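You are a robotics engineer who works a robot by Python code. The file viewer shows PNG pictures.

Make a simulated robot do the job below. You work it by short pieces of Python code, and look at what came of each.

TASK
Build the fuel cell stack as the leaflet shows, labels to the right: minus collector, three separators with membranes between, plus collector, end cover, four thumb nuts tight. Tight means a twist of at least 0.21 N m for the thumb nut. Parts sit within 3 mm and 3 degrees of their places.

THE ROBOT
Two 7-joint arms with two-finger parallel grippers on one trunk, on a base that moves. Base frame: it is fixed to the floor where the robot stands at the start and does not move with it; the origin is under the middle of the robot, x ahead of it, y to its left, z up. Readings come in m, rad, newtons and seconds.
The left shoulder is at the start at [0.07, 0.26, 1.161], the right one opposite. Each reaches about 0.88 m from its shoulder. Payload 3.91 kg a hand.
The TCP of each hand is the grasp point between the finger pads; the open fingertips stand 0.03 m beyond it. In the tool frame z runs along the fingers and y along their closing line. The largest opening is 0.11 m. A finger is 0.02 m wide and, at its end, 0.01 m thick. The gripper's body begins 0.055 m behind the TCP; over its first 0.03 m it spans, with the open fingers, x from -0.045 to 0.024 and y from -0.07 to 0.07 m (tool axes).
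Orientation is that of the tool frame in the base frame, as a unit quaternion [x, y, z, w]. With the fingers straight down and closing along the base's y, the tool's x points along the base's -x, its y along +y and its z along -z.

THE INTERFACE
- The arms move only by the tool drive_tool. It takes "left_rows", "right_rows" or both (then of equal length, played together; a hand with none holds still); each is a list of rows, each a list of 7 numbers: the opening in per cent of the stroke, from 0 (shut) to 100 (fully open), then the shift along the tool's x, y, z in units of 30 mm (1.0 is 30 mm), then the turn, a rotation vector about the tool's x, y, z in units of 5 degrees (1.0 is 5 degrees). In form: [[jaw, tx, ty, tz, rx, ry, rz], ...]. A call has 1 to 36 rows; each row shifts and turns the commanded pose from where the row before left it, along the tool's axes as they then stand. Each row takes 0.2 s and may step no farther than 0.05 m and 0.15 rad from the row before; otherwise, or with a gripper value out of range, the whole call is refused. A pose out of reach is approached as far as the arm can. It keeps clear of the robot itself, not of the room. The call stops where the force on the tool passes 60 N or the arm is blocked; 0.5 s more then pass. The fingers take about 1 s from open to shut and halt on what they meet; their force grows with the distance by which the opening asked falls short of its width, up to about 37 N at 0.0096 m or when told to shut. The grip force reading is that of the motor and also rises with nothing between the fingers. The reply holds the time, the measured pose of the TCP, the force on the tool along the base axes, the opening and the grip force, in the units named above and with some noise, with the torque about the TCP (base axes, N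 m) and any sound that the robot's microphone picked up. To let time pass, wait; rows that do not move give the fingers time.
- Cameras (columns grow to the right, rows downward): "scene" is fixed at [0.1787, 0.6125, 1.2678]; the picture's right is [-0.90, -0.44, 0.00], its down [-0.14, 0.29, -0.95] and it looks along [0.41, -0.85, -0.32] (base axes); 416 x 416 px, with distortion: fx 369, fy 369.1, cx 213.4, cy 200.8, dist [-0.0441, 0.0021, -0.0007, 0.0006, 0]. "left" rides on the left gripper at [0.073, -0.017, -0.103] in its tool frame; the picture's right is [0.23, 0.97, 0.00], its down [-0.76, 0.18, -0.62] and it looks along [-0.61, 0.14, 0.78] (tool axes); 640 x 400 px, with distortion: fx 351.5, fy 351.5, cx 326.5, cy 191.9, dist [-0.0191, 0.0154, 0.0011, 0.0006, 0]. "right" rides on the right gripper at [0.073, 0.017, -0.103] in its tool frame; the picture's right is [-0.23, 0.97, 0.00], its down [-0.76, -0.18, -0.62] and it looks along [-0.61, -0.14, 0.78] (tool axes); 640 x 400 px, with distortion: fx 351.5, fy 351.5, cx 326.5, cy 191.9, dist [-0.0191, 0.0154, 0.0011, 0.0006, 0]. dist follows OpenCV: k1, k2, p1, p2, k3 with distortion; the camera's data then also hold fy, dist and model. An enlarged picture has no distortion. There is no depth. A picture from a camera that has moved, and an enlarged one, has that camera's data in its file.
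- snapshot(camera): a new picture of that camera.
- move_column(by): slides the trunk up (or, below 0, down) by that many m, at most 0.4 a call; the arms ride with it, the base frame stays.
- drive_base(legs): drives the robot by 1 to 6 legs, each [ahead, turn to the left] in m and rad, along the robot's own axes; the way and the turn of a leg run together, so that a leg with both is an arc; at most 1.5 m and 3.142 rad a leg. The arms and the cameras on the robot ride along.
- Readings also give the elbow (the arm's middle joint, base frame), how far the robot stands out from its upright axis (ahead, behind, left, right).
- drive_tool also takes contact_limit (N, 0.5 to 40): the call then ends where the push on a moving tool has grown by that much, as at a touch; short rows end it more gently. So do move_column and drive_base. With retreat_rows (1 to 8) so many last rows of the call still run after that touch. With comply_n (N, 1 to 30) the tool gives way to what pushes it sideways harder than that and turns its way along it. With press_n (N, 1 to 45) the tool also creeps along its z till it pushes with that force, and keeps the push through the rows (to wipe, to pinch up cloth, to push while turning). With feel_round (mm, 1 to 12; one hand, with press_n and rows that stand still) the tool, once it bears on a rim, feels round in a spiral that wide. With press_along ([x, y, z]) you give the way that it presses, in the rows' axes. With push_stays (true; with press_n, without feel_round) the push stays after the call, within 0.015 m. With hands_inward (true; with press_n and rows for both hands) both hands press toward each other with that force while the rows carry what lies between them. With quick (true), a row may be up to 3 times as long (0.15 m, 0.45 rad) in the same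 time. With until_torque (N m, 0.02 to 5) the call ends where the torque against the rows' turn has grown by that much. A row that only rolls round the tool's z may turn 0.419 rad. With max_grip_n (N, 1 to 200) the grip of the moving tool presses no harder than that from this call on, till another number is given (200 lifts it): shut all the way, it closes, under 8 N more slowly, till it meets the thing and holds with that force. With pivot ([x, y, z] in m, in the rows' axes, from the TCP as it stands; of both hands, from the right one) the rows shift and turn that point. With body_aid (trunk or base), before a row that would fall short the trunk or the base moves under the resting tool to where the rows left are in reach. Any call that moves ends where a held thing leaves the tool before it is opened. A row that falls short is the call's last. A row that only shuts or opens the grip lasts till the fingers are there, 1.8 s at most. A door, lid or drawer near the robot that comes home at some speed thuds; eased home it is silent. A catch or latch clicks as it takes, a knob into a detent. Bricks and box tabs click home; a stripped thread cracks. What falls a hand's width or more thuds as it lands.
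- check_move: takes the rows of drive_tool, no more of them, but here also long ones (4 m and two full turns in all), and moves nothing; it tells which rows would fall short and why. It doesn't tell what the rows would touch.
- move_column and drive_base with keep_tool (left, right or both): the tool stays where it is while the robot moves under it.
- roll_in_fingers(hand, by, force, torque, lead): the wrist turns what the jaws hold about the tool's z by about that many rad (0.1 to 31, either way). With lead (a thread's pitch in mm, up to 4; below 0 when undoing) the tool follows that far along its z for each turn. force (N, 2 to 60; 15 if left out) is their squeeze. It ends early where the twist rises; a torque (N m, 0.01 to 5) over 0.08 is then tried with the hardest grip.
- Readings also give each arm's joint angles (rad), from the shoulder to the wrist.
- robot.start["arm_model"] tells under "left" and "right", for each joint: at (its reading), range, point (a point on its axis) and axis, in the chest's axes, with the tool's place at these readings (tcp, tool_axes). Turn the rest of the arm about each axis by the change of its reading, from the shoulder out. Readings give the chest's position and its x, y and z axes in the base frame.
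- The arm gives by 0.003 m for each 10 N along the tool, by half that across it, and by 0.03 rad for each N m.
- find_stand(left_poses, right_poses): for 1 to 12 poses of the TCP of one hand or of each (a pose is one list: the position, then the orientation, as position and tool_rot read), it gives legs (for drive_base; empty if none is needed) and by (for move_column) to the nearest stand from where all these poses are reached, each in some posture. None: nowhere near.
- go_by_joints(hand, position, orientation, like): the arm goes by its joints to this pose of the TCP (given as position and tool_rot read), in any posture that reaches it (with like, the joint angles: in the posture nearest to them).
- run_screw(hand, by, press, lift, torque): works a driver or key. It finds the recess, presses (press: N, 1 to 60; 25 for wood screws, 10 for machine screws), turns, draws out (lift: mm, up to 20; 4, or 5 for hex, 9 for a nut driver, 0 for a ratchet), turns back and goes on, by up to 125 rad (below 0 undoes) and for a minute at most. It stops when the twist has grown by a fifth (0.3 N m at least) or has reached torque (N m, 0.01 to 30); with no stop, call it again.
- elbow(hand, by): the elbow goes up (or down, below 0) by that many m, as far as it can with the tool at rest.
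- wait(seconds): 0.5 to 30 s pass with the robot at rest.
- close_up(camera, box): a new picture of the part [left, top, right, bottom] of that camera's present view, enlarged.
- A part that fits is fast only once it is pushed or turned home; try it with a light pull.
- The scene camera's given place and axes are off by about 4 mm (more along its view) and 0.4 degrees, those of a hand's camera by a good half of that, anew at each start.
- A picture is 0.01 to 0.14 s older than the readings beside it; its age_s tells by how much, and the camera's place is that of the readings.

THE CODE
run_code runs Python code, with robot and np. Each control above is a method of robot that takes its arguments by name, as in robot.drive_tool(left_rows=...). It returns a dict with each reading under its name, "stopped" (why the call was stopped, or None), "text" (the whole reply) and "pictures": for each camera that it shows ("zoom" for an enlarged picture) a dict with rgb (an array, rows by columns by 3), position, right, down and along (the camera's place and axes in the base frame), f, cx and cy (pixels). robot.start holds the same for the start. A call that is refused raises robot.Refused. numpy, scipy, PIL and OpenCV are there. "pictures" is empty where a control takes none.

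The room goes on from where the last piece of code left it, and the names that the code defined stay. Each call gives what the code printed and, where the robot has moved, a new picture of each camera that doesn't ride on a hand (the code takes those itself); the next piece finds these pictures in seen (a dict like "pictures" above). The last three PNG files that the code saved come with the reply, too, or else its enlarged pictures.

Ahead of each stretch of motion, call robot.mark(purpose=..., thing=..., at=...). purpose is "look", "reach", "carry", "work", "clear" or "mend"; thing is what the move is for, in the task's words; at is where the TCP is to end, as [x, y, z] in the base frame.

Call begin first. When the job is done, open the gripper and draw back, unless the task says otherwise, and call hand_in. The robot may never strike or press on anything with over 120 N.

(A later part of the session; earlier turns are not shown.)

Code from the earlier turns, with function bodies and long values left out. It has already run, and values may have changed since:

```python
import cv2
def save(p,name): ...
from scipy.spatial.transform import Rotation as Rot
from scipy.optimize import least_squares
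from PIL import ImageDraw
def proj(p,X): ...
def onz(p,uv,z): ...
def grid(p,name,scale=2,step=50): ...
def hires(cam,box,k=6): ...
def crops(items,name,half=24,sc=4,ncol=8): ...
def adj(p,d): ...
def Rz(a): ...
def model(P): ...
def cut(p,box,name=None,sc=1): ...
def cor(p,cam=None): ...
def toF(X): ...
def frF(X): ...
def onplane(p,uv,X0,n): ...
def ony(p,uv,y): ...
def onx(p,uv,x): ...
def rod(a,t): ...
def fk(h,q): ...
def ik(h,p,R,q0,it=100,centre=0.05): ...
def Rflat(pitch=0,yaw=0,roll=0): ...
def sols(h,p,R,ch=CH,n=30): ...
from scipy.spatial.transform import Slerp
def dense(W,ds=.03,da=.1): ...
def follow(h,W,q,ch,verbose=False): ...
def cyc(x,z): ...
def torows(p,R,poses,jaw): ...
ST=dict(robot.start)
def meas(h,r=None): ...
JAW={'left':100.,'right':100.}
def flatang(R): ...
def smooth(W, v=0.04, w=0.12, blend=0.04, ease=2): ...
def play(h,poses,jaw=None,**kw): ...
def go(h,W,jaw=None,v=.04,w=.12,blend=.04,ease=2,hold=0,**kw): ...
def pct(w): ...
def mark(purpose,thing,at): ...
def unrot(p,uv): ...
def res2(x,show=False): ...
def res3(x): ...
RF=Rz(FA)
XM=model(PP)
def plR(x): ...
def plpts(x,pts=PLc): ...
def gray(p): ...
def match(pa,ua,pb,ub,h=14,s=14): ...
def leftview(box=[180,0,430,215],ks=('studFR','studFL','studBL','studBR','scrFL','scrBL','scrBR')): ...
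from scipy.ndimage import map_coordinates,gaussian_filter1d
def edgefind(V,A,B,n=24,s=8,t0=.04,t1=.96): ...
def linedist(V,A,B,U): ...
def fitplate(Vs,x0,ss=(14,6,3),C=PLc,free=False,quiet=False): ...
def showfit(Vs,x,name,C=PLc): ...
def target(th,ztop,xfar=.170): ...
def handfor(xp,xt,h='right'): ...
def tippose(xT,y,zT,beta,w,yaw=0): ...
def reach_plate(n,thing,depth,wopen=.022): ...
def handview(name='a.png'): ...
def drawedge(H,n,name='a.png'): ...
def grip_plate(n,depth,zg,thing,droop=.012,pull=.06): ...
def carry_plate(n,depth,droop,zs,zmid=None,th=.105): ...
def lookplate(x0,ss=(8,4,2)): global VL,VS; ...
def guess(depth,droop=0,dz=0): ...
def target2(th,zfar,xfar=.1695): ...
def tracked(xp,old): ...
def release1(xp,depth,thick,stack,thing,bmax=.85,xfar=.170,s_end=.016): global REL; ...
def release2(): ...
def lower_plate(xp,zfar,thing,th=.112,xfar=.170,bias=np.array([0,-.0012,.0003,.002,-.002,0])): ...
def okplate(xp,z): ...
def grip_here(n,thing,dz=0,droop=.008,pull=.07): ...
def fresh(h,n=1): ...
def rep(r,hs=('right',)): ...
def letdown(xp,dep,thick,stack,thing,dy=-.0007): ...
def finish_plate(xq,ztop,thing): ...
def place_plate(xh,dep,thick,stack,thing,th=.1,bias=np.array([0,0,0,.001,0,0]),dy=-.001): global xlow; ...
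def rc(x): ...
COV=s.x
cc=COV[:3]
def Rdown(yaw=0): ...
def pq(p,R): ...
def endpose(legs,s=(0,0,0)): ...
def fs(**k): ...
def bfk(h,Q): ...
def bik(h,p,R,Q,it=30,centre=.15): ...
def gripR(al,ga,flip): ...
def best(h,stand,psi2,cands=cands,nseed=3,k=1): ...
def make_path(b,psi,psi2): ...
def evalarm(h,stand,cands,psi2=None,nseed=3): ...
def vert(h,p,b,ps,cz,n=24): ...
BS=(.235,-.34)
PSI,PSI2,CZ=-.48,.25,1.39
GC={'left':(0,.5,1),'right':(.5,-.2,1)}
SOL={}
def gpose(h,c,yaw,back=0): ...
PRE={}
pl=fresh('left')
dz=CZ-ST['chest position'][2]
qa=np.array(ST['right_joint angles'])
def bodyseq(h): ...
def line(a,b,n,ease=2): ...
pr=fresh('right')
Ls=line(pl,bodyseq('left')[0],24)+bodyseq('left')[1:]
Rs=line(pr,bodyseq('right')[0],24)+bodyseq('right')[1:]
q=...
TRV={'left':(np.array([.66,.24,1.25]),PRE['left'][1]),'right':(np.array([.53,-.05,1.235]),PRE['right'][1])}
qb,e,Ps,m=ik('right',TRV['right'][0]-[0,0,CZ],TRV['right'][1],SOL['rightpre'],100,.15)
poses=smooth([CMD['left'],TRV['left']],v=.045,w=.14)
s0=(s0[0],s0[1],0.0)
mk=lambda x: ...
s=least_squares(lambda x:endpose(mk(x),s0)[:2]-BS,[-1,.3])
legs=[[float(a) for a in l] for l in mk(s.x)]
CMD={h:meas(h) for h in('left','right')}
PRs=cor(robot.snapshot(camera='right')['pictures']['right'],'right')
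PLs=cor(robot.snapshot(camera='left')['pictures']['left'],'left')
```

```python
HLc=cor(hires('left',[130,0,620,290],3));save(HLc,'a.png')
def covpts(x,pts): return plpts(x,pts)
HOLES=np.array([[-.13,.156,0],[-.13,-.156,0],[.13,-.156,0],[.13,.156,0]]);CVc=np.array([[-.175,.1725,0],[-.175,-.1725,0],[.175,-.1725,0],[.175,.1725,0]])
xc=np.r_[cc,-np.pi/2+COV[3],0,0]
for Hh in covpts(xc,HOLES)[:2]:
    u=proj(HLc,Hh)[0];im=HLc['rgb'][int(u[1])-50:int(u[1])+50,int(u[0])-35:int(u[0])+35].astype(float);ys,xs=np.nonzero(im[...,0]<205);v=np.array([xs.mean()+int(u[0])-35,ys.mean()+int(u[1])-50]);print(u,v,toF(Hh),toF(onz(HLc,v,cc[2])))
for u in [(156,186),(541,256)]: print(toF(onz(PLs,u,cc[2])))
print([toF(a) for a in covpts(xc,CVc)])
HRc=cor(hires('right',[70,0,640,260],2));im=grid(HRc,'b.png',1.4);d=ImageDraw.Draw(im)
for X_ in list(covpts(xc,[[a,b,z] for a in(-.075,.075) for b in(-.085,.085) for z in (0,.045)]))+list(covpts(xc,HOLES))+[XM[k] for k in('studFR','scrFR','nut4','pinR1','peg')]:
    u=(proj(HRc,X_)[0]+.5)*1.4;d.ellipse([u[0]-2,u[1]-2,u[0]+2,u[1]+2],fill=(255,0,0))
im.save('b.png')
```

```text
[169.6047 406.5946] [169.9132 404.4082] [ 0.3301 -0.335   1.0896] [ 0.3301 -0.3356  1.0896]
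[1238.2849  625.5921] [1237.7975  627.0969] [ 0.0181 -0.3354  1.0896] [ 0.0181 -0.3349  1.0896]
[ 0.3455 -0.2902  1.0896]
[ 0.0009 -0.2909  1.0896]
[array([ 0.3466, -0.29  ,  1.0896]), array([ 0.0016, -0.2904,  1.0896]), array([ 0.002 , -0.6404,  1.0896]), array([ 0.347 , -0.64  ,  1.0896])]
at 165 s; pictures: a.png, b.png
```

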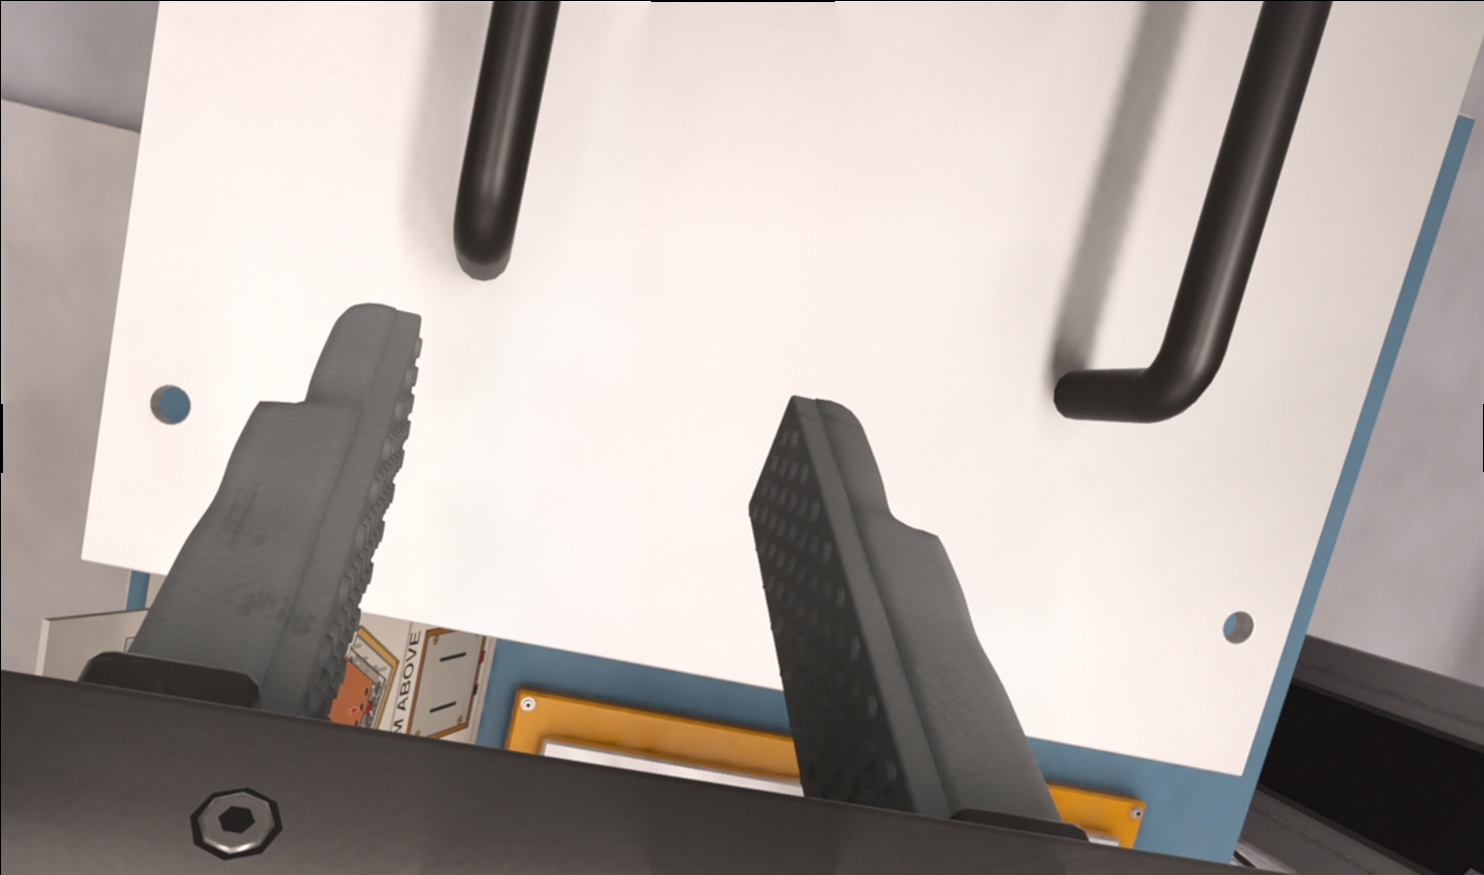

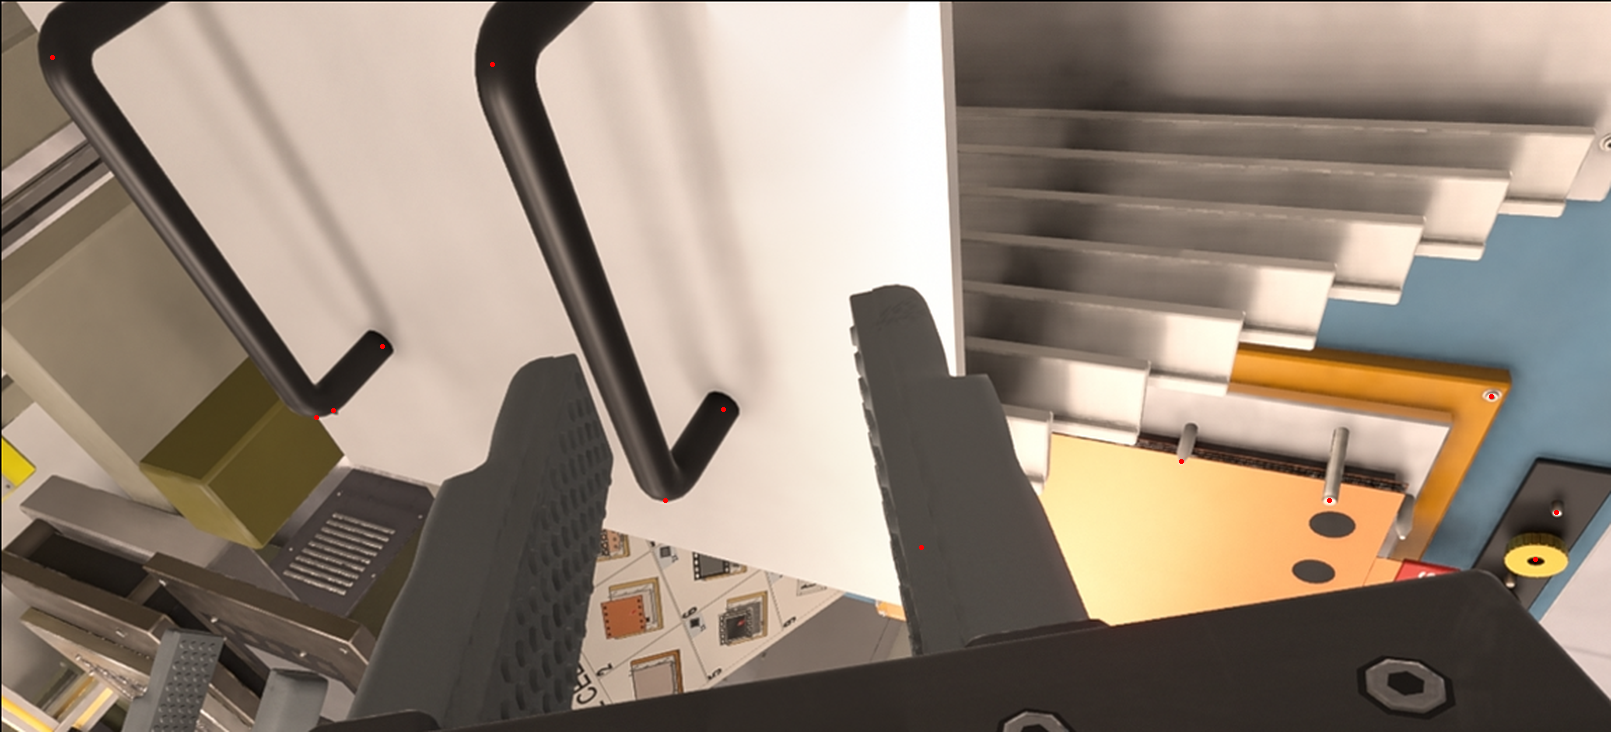

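```python
def play2(PS,jaw=None,**kw):
    jaw=jaw or JAW;rows={h:torows(*CMD[h],PS[h],jaw[h]) for h in PS}
    r=robot.drive_tool(left_rows=rows['left'],right_rows=rows['right'],**kw)
    for h in PS: CMD[h]=PS[h][-1];JAW[h]=rows[h][-1][0]
    rep(r,('left','right'))
    if r['stopped']:
        for h in PS: CMD[h]=meas(h)
    return r
def resample(P0,poses,n):
    allp=[P0]+poses;t=np.linspace(0,1,len(allp));sl=Slerp(t,Rot.from_matrix([a[1] for a in allp]));A=np.array([a[0] for a in allp])
    return [(np.array([np.interp(u,t,A[:,i]) for i in range(3)]),sl(u).as_matrix()) for u in np.linspace(0,1,n+1)[1:]]
yaw0=-np.pi/2+COV[3];c0=frF(cc)
PS={h:smooth([CMD[h],gpose(h,c0,yaw0,.06),gpose(h,c0,yaw0)],v=.025,blend=.025) for h in GC};n=max(len(v) for v in PS.values());PS={h:resample(CMD[h],PS[h],n) for h in GC}
print(n,robot.check_move(left_rows=torows(*CMD['left'],PS['left'],40),right_rows=torows(*CMD['right'],PS['right'],36))['text'])
mark('reach','end cover',PS['right'][-1][0])
r=play2(PS,{'left':pct(.04),'right':pct(.04)})
save(robot.snapshot(camera='right')['pictures']['right'],'a.png');save(robot.snapshot(camera='left')['pictures']['left'],'b.png');grid(hires('scene',[105,70,250,150]),'c.png',1.5)
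```

```text
9 every row is in reach
t 166.9 stopped: None {"left joints allow a turn about the tool's z of": [1.745, -5.76], "right joints allow a turn about the tool's z of": [2.443, -4.189]}
left F [ 0.2571 -0.4621  1.1435] rd [0.0007 0.0005 0.001 ] err [-0.0021 -0.0018  0.0002] [0.002 0.005 0.001] f [0.8, -0.5, -0.2] m [0.02, 0.0, 0.01] w 0.0398 0.1 q [1.676, 0.271, -1.965, 0.894, -0.833, 0.475, -1.799]
right F [ 0.0846 -0.4685  1.1441] rd [-0.0004  0.     -0.0003] err [ 0.     -0.0013  0.0009] [-0.005  0.003  0.002] f [1.1, 0.0, 0.1] m [0.0, -0.02, 0.02] w 0.0398 0.1 q [1.674, 0.103, -1.796, 1.534, -0.899, -0.161, 0.86]
at 167 s; pictures: scene, a.png, b.png, c.png
```

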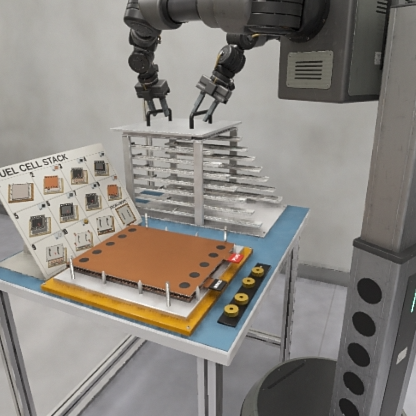

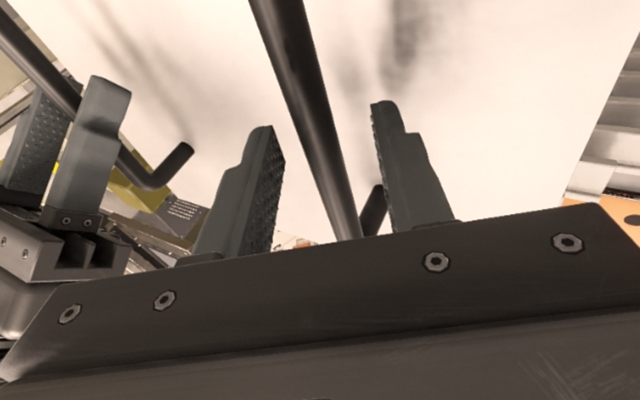

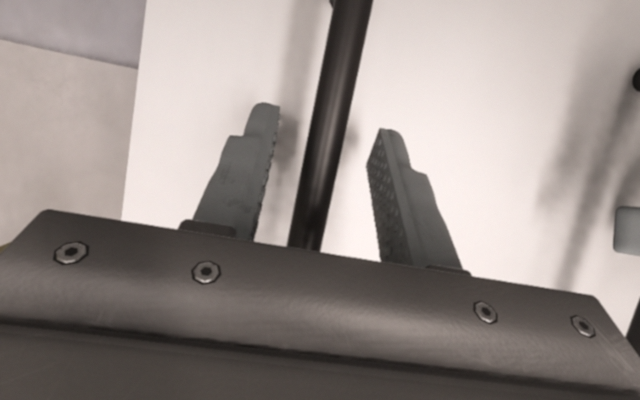

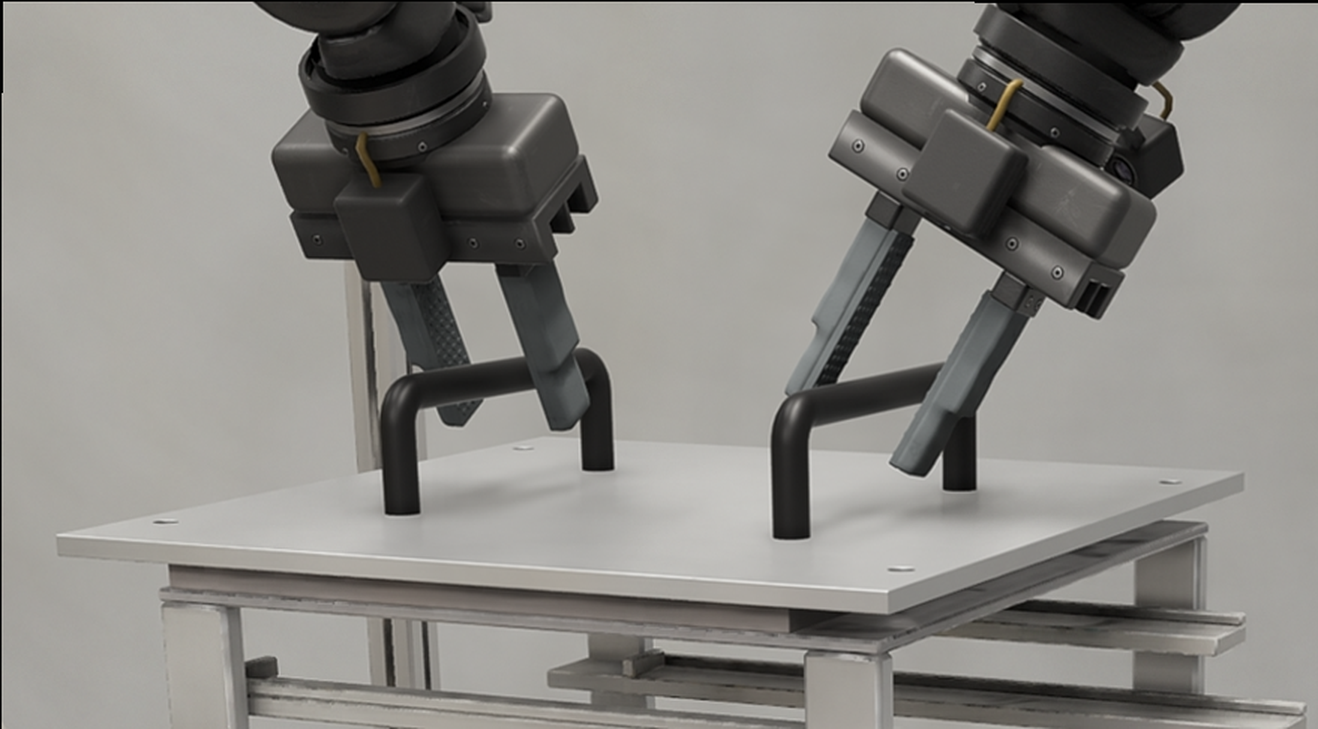

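```python
PS={h:[(CMD[h][0]+(CMD[h][0]-meas(h)[0])*.8+CMD[h][1][:,2]*.002,CMD[h][1])]*2 for h in GC}
r=play2(PS,{h:[pct(.03),0] for h in GC})
if all(.009<ST[h+'_width']<.016 for h in GC):
    GRIP={h:(plR(xc).T@(meas(h)[0]-c0),plR(xc).T@meas(h)[1]) for h in GC}
    mark('carry','end cover',gpose('right',frF([0,0,.847]),0)[0])
    PS={h:[(CMD[h][0]+[0,0,d],CMD[h][1]) for d in(.004,.011,.02,.028,.032,.032,.032)] for h in GC};r=play2(PS)
VS=cor(hires('scene',[100,60,255,150]));grid(VS,'c.png',1.5)
```

```text
t 167.8 stopped: None {"left joints allow a turn about the tool's z of": [1.571, -5.76], "right joints allow a turn about the tool's z of": [2.443, -4.189]}
left F [ 0.259  -0.461   1.1434] rd [ 0.0007  0.0002 -0.    ] err [-0.002  -0.0013  0.0019] [ 0.002  0.005 -0.002] f [-0.9, -1.3, 0.1] m [-0.11, 0.04, -0.05] w 0.0138 37.2 q [1.672, 0.267, -1.97, 0.881, -0.831, 0.483, -1.805]
right F [ 0.0845 -0.4681  1.1412] rd [ 0.0013  0.0013 -0.001 ] err [-0.0009 -0.0023  0.0004] [-0.002  0.004 -0.001] f [-1.3, 0.2, 0.3] m [0.06, 0.02, -0.13] w 0.0136 37.2 q [1.667, 0.096, -1.798, 1.527, -0.897, -0.164, 0.86]
t 169.4 stopped: None {'left_mean force': [-2.76, -0.36, -17.43], 'right_mean force': [2.23, 0.26, -17.58], "left joints allow a turn about the tool's z of": [1.745, -5.585], "right joints allow a turn about the tool's z of": [2.269, -4.363]}
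left F [ 0.2639 -0.4637  1.1686] rd [0.0018 0.0013 0.0011] err [ 0.0031 -0.0037 -0.0049] [0.008 0.012 0.002] f [-2.6, -0.6, -17.4] m [0.12, 0.03, 0.06] w 0.0138 37.6 q [1.724, 0.265, -1.969, 0.888, -0.873, 0.51, -1.792]
right F [ 0.0914 -0.4694  1.1694] rd [-0.0007  0.     -0.0007] err [ 0.006  -0.0033 -0.0033] [-0.002  0.006 -0.004] f [3.3, 1.0, -17.9] m [0.01, 0.05, -0.07] w 0.0136 37.0 q [1.717, 0.105, -1.759, 1.545, -0.946, -0.131, 0.888]
at 169 s; pictures: scene, c.png
```

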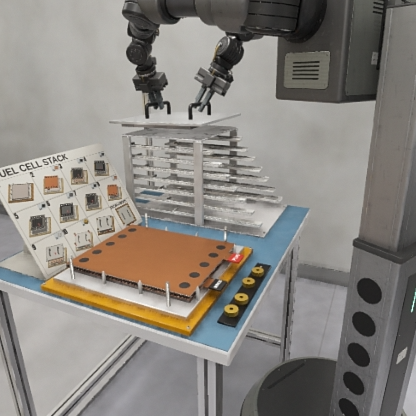

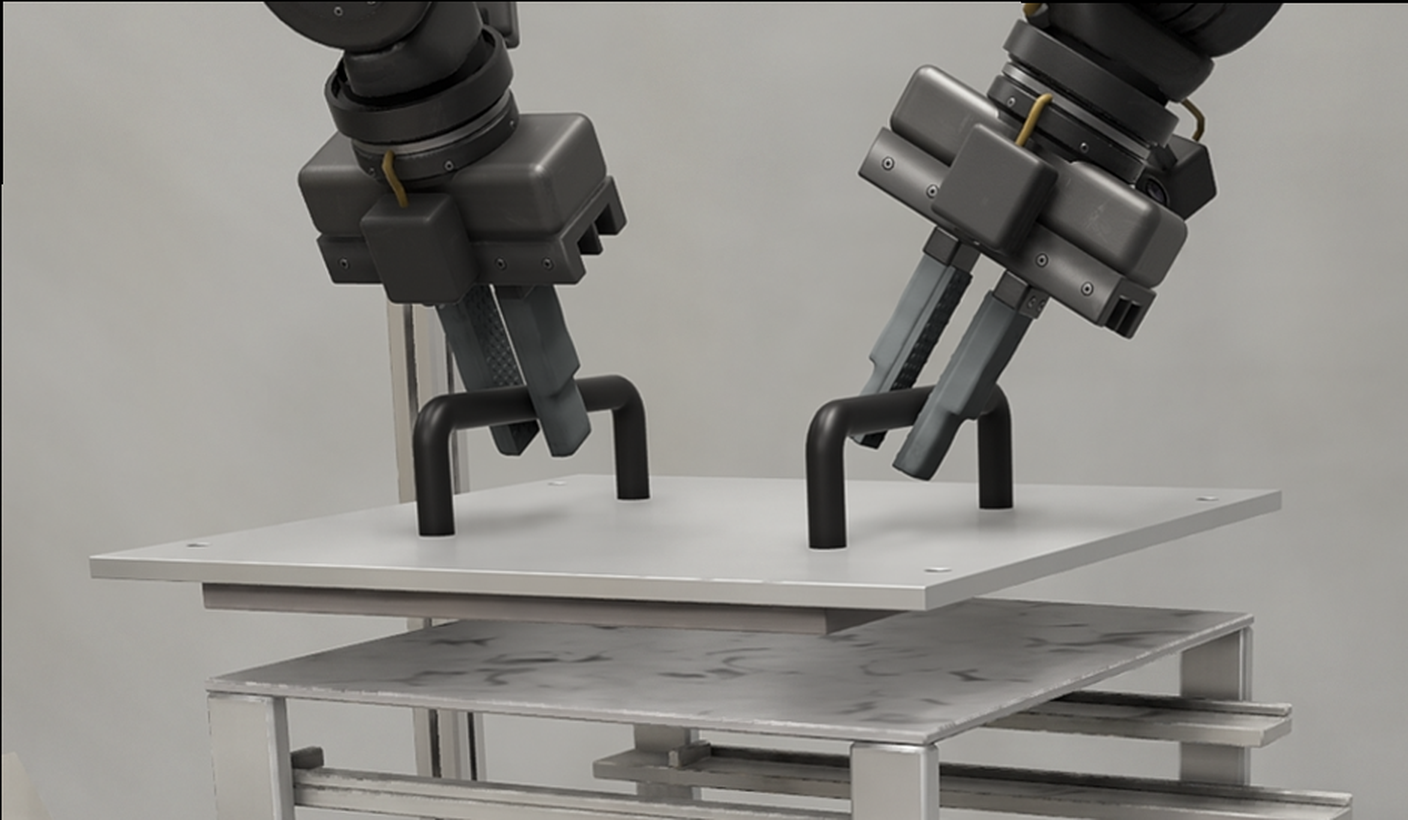

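```python
def chestT():
    A=np.array(ST['chest axes']);return np.array([*ST['robot x, y, heading'][:2],0]),np.arctan2(A[0,1],A[0,0])
b0,a0=chestT();m0={h:meas(h) for h in GC}
r=rep(robot.drive_base(legs=[[0.,float(PSI2-a0)]]),('left','right'));b1,a1=chestT();print(b1,a1,ST['chest position'])
D=Rz(a1-a0);CMD={h:(b1+D@(CMD[h][0]-b0),D@CMD[h][1]) for h in GC}
for h in GC: print(h,meas(h)[0]-CMD[h][0],Rot.from_matrix(meas(h)[1]@CMD[h][1].T).as_rotvec())
def covguess():
    Rs=[meas(h)[1]@GRIP[h][1].T for h in GC];R=Rot.from_matrix(Rs).mean().as_matrix()
    v0=R@(GRIP['left'][0]-GRIP['right'][0]);v1=meas('left')[0]-meas('right')[0];R=Rot.from_rotvec(np.cross(v0,v1)/np.dot(v0,v0)).as_matrix()@R
    c=np.mean([meas(h)[0]-R@GRIP[h][0] for h in GC],0);return np.r_[toF(c),Rot.from_matrix(RF.T@R).as_euler('ZYX')]
xg=covguess();print(xg)
def covmove(xfrom,Wc,**k):
    ps=smooth([(frF(xfrom[:3]),plR(xfrom))]+[(frF(x[:3]),plR(x)) for x in Wc],**k);out={h:[] for h in GC}
    for c,R in ps:
        D=R@plR(xfrom).T
        for h in GC:
            pm=meas(h)[0];out[h].append((CMD[h][0]+(c+D@(pm-frF(xfrom[:3]))-pm),D@CMD[h][1]))
    return out,ps
Wc=[np.array([.02,0,1.09,-.12,0,0]),np.array([-.003,0,1.0,0,0,0]),np.array([-.002,0,.895,0,0,0])]
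PS,ps=covmove(xg,Wc,v=.022,w=.07,blend=.03)
for c,R in ps[::2]:
    P=np.array([toF(c+R@(a-[0,0,.018])) for a in CVc]);print(toF(c),'leaflet gap',np.min([max(.22+(p[2]-.783)*.58-p[0],p[2]-1.044) for p in P]).round(3),'ymin',P[:,1].min().round(3))
print(len(ps),robot.check_move(left_rows=torows(*CMD['left'],PS['left'],0),right_rows=torows(*CMD['right'],PS['right'],0))['text'])
```

```text
t 172.4 stopped: None {}
left F [0.2328 0.0719 1.1689] rd [-0.0003  0.0001  0.0021] err [-0.0471  0.5304 -0.0046] [0.004 0.009 0.725] f [-1.1, -2.6, -18.5] m [0.05, 0.12, -0.01] w 0.0138 37.5 q [1.724, 0.271, -1.967, 0.897, -0.871, 0.503, -1.792]
right F [ 0.1069 -0.0485  1.1708] rd [ 0.0004  0.0007 -0.0009] err [ 0.0065  0.4178 -0.002 ] [-0.001  0.002  0.719] f [3.0, 2.0, -18.5] m [-0.02, 0.0, -0.04] w 0.0136 36.8 q [1.716, 0.105, -1.758, 1.545, -0.946, -0.133, 0.888]
[ 0.2409 -0.3361  0.    ] 0.25402544631276686 [0.247, -0.3352, 1.3899]
left [ 0.0029 -0.0005 -0.0046] [0.0005 0.01   0.0027]
right [ 0.0046 -0.0003 -0.002 ] [-0.0016  0.0017 -0.0034]
[ 0.1711  0.0122  1.1171 -0.847   0.0024 -0.0234]
[0.1664 0.0118 1.1163] leaflet gap 0.05 ymin -0.234
[0.1429 0.0099 1.112 ] leaflet gap 0.046 ymin -0.235
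[0.1147 0.0076 1.107 ] leaflet gap 0.042 ymin -0.233
[0.0865 0.0054 1.1019] leaflet gap 0.075 ymin -0.225
[0.0583 0.0031 1.0969] leaflet gap 0.114 ymin -0.214
[0.0309 0.0009 1.0903] leaflet gap 0.155 ymin -0.199
[0.0133 0.     1.0635] leaflet gap 0.17 ymin -0.187
[ 0.0028 -0.      1.0222] leaflet gap 0.165 ymin -0.178
[-0.0026 -0.      0.9803] leaflet gap 0.152 ymin -0.173
[-0.0024  0.      0.9376] leaflet gap 0.127 ymin -0.172
[-0.0021 -0.      0.9021] leaflet gap 0.106 ymin -0.173
22 every row is in reach
at 172 s; pictures: scene
```

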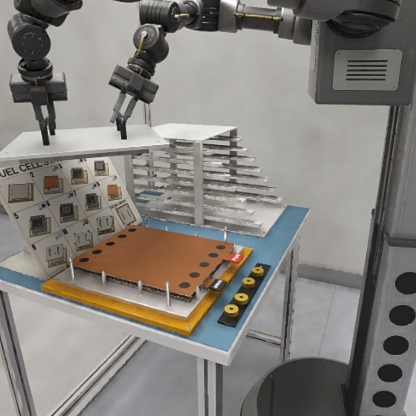

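```python
r=play2({h:PS[h]+[PS[h][-1]]*2 for h in GC});xg=covguess();print(xg)
VS=cor(hires('scene',[40,170,275,320]));save(VS,'a.png')
save(robot.snapshot(camera='right')['pictures']['right'],'b.png');save(robot.snapshot(camera='left')['pictures']['left'],'c.png')
```

```text
t 177.3 stopped: None {'left_mean force': [2.26, 1.57, -17.82], 'right_mean force': [-2.04, -0.74, -18.62], "left joints allow a turn about the tool's z of": [2.443, -4.014], "right joints allow a turn about the tool's z of": [3.665, -3.142]}
left F [-0.0107  0.0868  0.9496] rd [ 0.0015 -0.0004  0.0022] err [-0.0019  0.0016 -0.0038] [-0.004  0.011  0.009] f [1.4, 1.9, -17.3] m [-0.08, 0.06, 0.26] w 0.0138 36.7 q [1.302, 0.649, -1.958, 1.932, -0.778, -0.803, -0.747]
right F [-0.0018 -0.0888  0.946 ] rd [0.0004 0.0003 0.0005] err [ 0.002   0.0004 -0.0025] [-0.011 -0.001 -0.002] f [-2.9, -1.8, -18.5] m [-0.1, 0.07, 0.12] w 0.0136 36.7 q [1.33, 0.152, -1.986, 1.471, -0.6, 0.04, -0.122]
[-0.0057  0.0019  0.8951  0.0116  0.0016  0.0073]
at 177 s; pictures: scene, a.png, b.png, c.png
```

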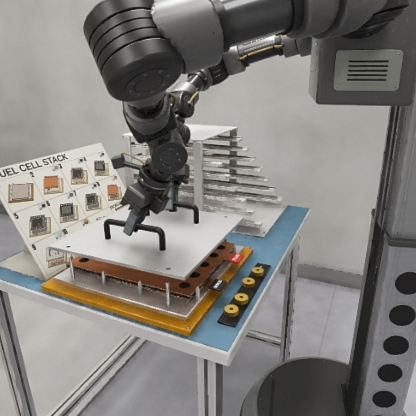

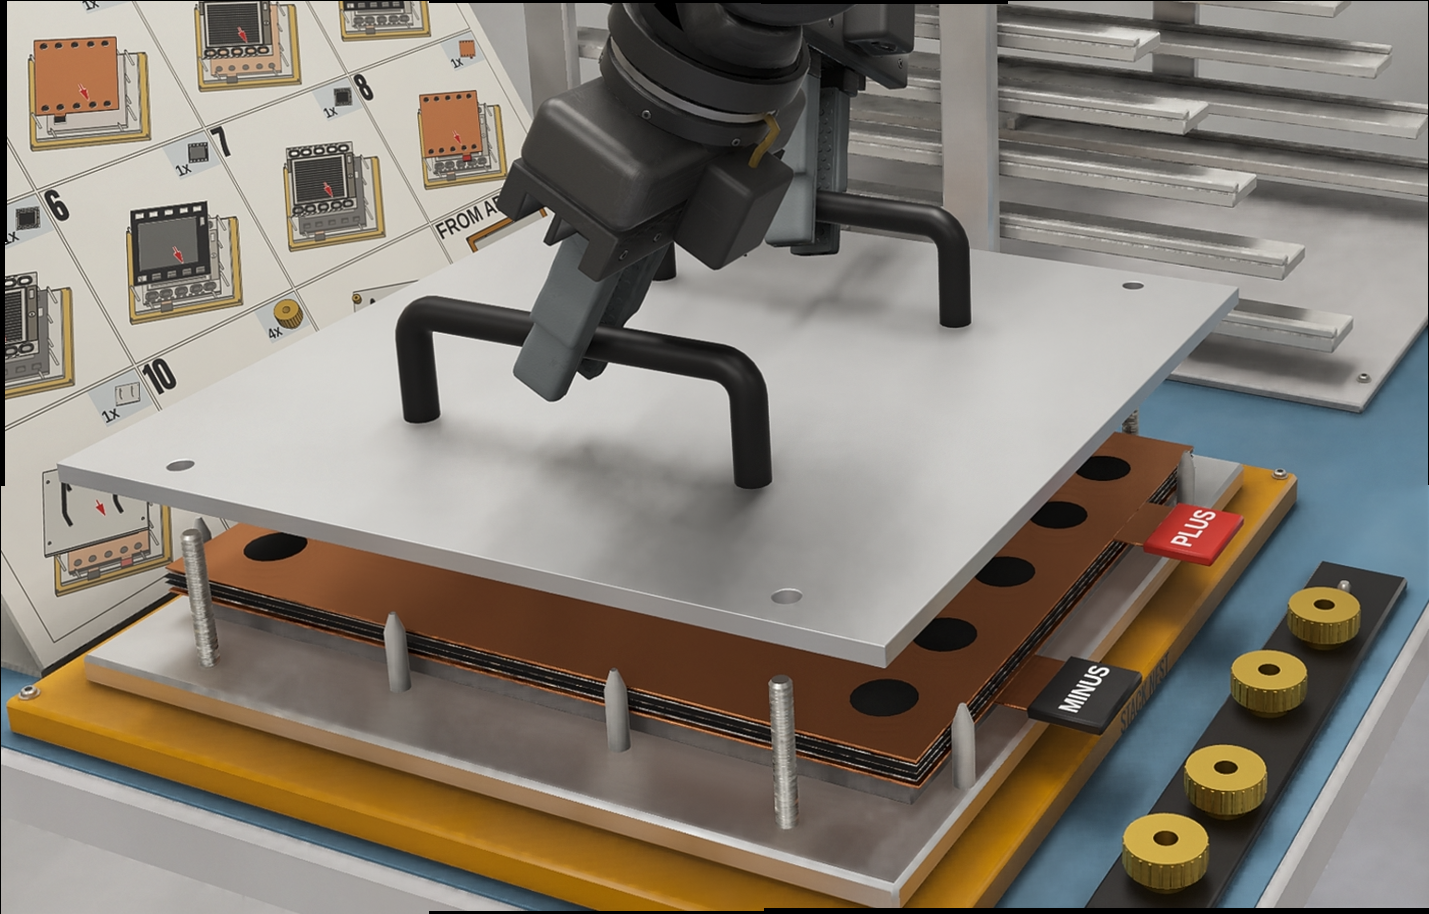

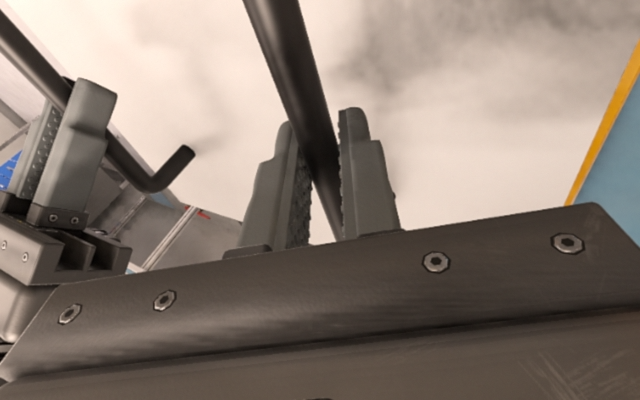

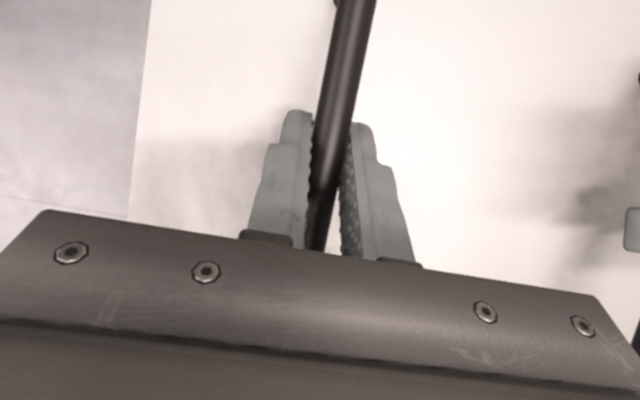

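```python
def rimcentre(V,C,R,rad,s=4,u0=None):
    th=np.linspace(0,2*np.pi,48,endpoint=False);E=proj(V,C+(np.c_[np.cos(th),np.sin(th),0*th]*rad)@R.T);uc=proj(V,C)[0];E=E-uc
    T=np.roll(E,-1,0)-np.roll(E,1,0);N=np.c_[T[:,1],-T[:,0]];N/=np.linalg.norm(N,axis=1)[:,None];N*=np.sign((N*E).sum(1))[:,None]
    g=cv2.GaussianBlur(gray(V),(0,0),.7);uc=uc if u0 is None else np.array(u0,float)
    def sc(d):
        P=E+uc+d;f=lambda Q:map_coordinates(g,[Q[:,1],Q[:,0]],order=1);return np.sqrt(np.abs(f(P+N)-f(P-N))+1).sum()
    bst=np.zeros(2)
    for rr,st in((s,1.),(1,.2)):
        D=[bst+[a,b] for a in np.arange(-rr,rr+.01,st) for b in np.arange(-rr,rr+.01,st)];bst=D[int(np.argmax([sc(d) for d in D]))]
    return uc+bst
def fitcover(V,x0,s=12):
    idx=[0,1,3];U=np.array([rimcentre(V,plpts(x0,HOLES)[i],plR(x0),.005,s) for i in idx])
    x=least_squares(lambda x:np.r_[(proj(V,plpts(x,HOLES[idx]))-U).ravel()/.2,(x-x0)/[.005,.005,.005,.02,.02,.02]],x0,x_scale=1e-3).x;print('holes only',x)
    def lines(x):
        C=CVc+np.sign(CVc)*[x[6],x[7],0];T=plpts(x,C);B=plpts(x,C-[0,0,.008]);return [(B[0],B[1]),(B[3],B[0]),(T[1],T[1]*.55+T[2]*.45),(T[2]*.85+T[3]*.15,T[3]),(T[0],T[1]),(T[3],T[0])]
    x=np.r_[x,0,0]
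    for s_ in(4,2):
        E=[edgefind(V,a,b,s=s_) for a,b in lines(x)]
        so=least_squares(lambda x:np.r_[(proj(V,plpts(x,HOLES[idx]))-U).ravel()/.2,np.concatenate([linedist(V,a,b,e) for (a,b),e in zip(lines(x),E)])/1.2,x[6:]/.0003],x,x_scale=1e-3,loss='soft_l1');x=so.x
    print('cover',x,(so.fun[:6]*.2).round(1),[(len(e),round(float(np.median(linedist(V,a,b,e))),1)) for (a,b),e in zip(lines(x),E) if len(e)])
    print('hole-stud mm (underside)',[((toF(a)-[*b[:2],.8645])*1000).round(1) for a,b in zip(plpts(x,HOLES-[0,0,.008]),HOLES)])
    crops([('h',V,u) for u in U]+[('c',V,u) for u in proj(V,plpts(x,CVc)[idx])]+[(k,V,proj(V,XM[k])[0]) for k in('studFL','studBL')],'c.png',half=24,sc=6,ncol=4);return x[:6]
xcv=fitcover(VS,xg)
```

```text
holes only [-0.0033  0.0035  0.8948  0.0117  0.0077  0.0109]
cover [-0.0033  0.0035  0.8949  0.0116  0.008   0.0108 -0.0003 -0.0003] [-0.  -0.2  0.  -0.2  0.  -0. ] [(22, -0.2), (24, -0.7), (22, 0.3), (24, 0.0), (24, 0.2), (24, 0.5)]
hole-stud mm (underside) [array([-5.2,  2. , 25.1]), array([-1.6,  2.1, 21.7]), array([-1.6,  5.1, 19.6]), array([-5.2,  5.1, 23. ])]
at 177 s; pictures: c.png
```

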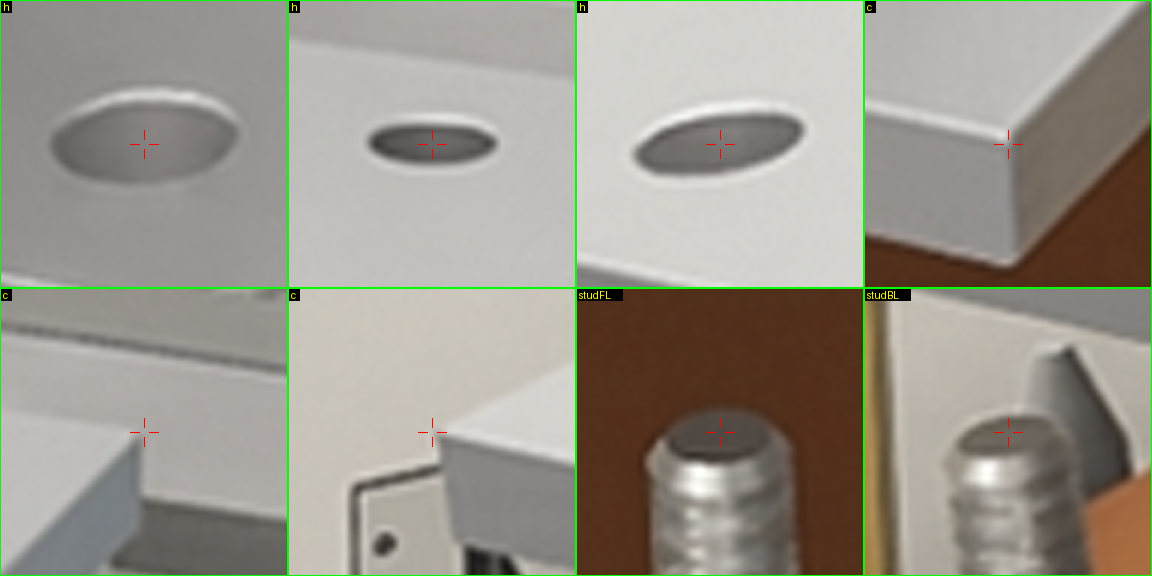

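```python
def covlook(x0):
    global VS
    VS=cor(hires('scene',[40,180,275,320]));save(VS,'a.png');return fitcover(VS,x0,8)
xt=np.array([0,0,.8775,0,0,0]);PS,ps=covmove(xcv,[xt],v=.008,ease=1)
g0=covguess();r=play2({h:PS[h]+[PS[h][-1]] for h in GC});xcv=covlook(xcv+covguess()-g0)
```

```text
t 178.4 stopped: None {"left joints allow a turn about the tool's z of": [2.443, -6.283], "right joints allow a turn about the tool's z of": [3.665, -3.142]}
left F [-0.0062  0.0809  0.9324] rd [0.0013 0.0014 0.0006] err [-0.0012 -0.0015 -0.0027] [0.002 0.013 0.011] f [0.3, 2.6, -18.1] m [-0.07, 0.1, 0.15] w 0.0138 37.3 q [1.262, 0.639, -1.965, 1.881, -0.698, -0.803, -0.827]
right F [ 0.0004 -0.0925  0.9311] rd [-0.0002  0.0001 -0.0006] err [ 0.0023 -0.0004 -0.0011] [-0.005  0.002  0.001] f [-1.0, -2.3, -17.7] m [-0.06, 0.0, 0.05] w 0.0136 36.8 q [1.304, 0.15, -1.998, 1.442, -0.586, 0.031, -0.143]
holes only [ 0.0001 -0.001   0.8782  0.0021  0.0018 -0.0026]
cover [-0.     -0.001   0.8784  0.0018  0.0029 -0.0033 -0.0002 -0.0002] [-0.  -0.6  0.2 -0.9  0.1  0. ] [(23, -0.1), (22, -0.7), (21, 1.2), (23, -0.3), (24, 0.3), (24, 0.3)]
hole-stud mm (underside) [array([-0.3, -1.3,  5.8]), array([ 0.2, -1.3,  6.8]), array([ 0.2, -0.8,  6. ]), array([-0.3, -0.8,  5. ])]
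at 178 s; pictures: scene, a.png, c.png
```

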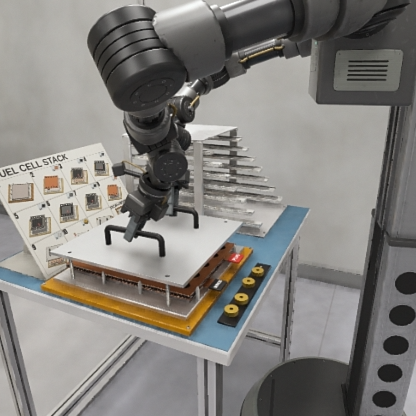

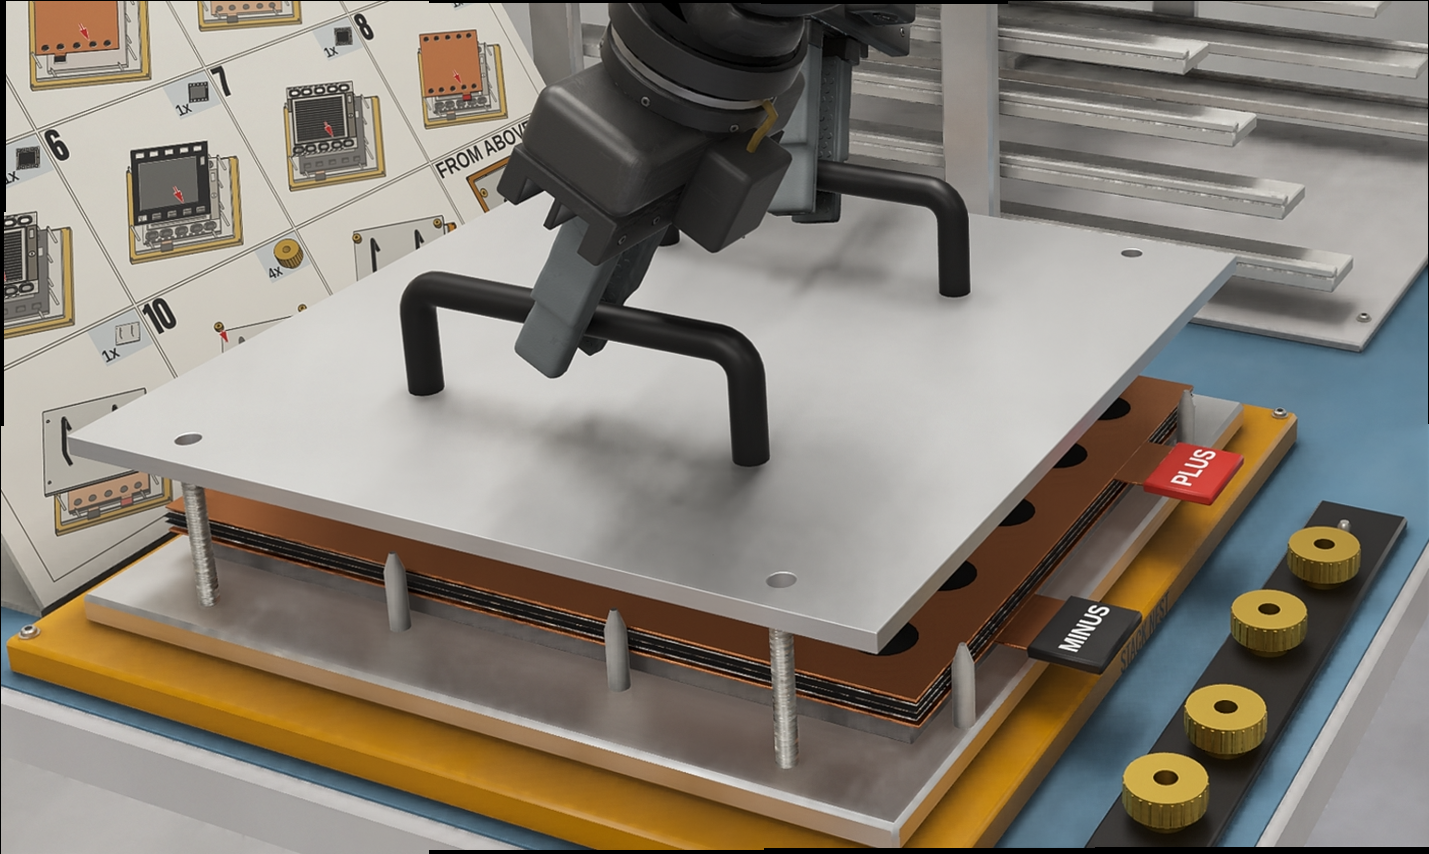

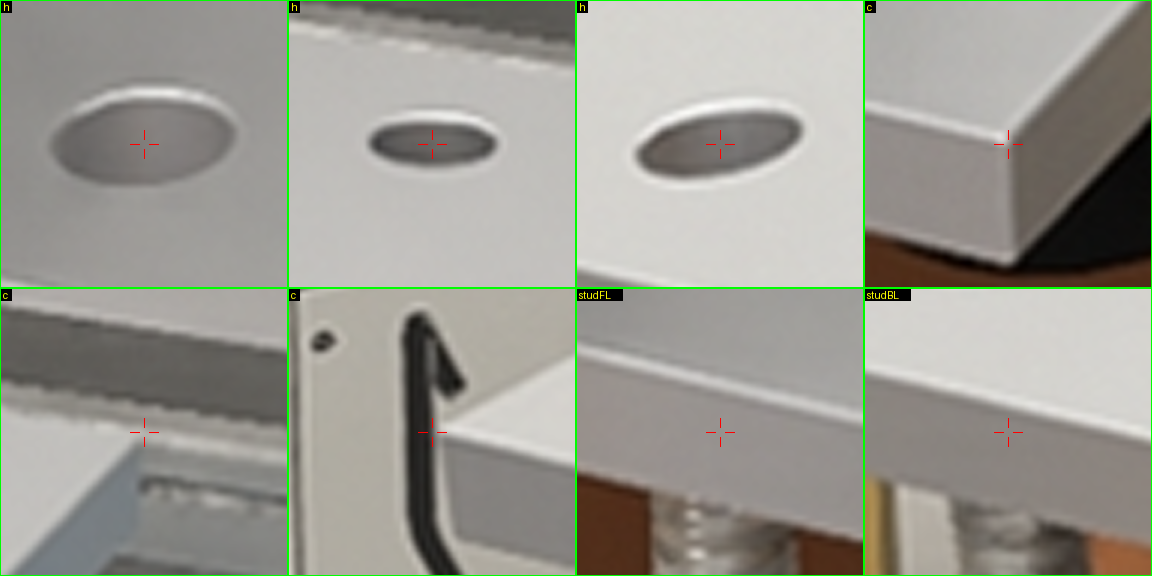

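```python
Wc=[np.array([0,-.0001,.8745,.0004,.001,-.001]),np.array([0,-.0001,.8455,.0004,.001,-.001])]
PS,ps=covmove(xcv,Wc,v=.003,ease=1,blend=0.001);print(len(ps))
g0=covguess();r=play2(PS,contact_limit=9);xcv=covlook(xcv+covguess()-g0)
```

```text
13
t 181.8 stopped: stopped in row 13 (right hand): the force on the tool changed by as much as was asked; the commanded pose now lies on the row's line, as far along as the tool got {"left joints allow a turn about the tool's z of": [2.269, -6.283], "right joints allow a turn about the tool's z of": [4.014, -3.142], 'stopped in row 13 (right hand)': "the force on the tool changed by as much as was asked; the commanded pose now lies on the row's line, as far along as the tool got"}
left F [-0.0058  0.0829  0.9024] rd [0.0008 0.0001 0.002 ] err [-0.0008 -0.0002  0.0001] [0.   0.01 0.01] f [2.7, 1.6, -16.4] m [-0.02, 0.12, 0.15] w 0.0138 37.3 q [1.204, 0.63, -1.99, 1.81, -0.574, -0.801, -0.934]
right F [-0.0004 -0.0917  0.8999] rd [-0.0008  0.0006  0.0017] err [ 0.0016 -0.0004  0.0008] [-0.012 -0.002 -0.003] f [-1.0, -2.5, -16.5] m [0.0, -0.08, 0.05] w 0.0136 37.0 q [1.251, 0.124, -2.023, 1.361, -0.552, 0.037, -0.183]
holes only [-0.0006  0.0005  0.8483 -0.0015  0.0002 -0.0004]
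cover [-0.0006  0.0004  0.8483 -0.0016  0.0001 -0.0005 -0.0001 -0.0001] [-0.   0.   0.  -0.1  0.1 -0. ] [(24, -0.2), (23, -0.7), (22, 0.2), (22, -0.1), (24, 0.2), (24, 0.3)]
hole-stud mm (underside) [array([ -0.3,   0.6, -24.2]), array([ -0.8,   0.6, -24.1]), array([ -0.8,   0.2, -24.1]), array([ -0.3,   0.2, -24.3])]
at 182 s; pictures: scene, a.png, c.png
```

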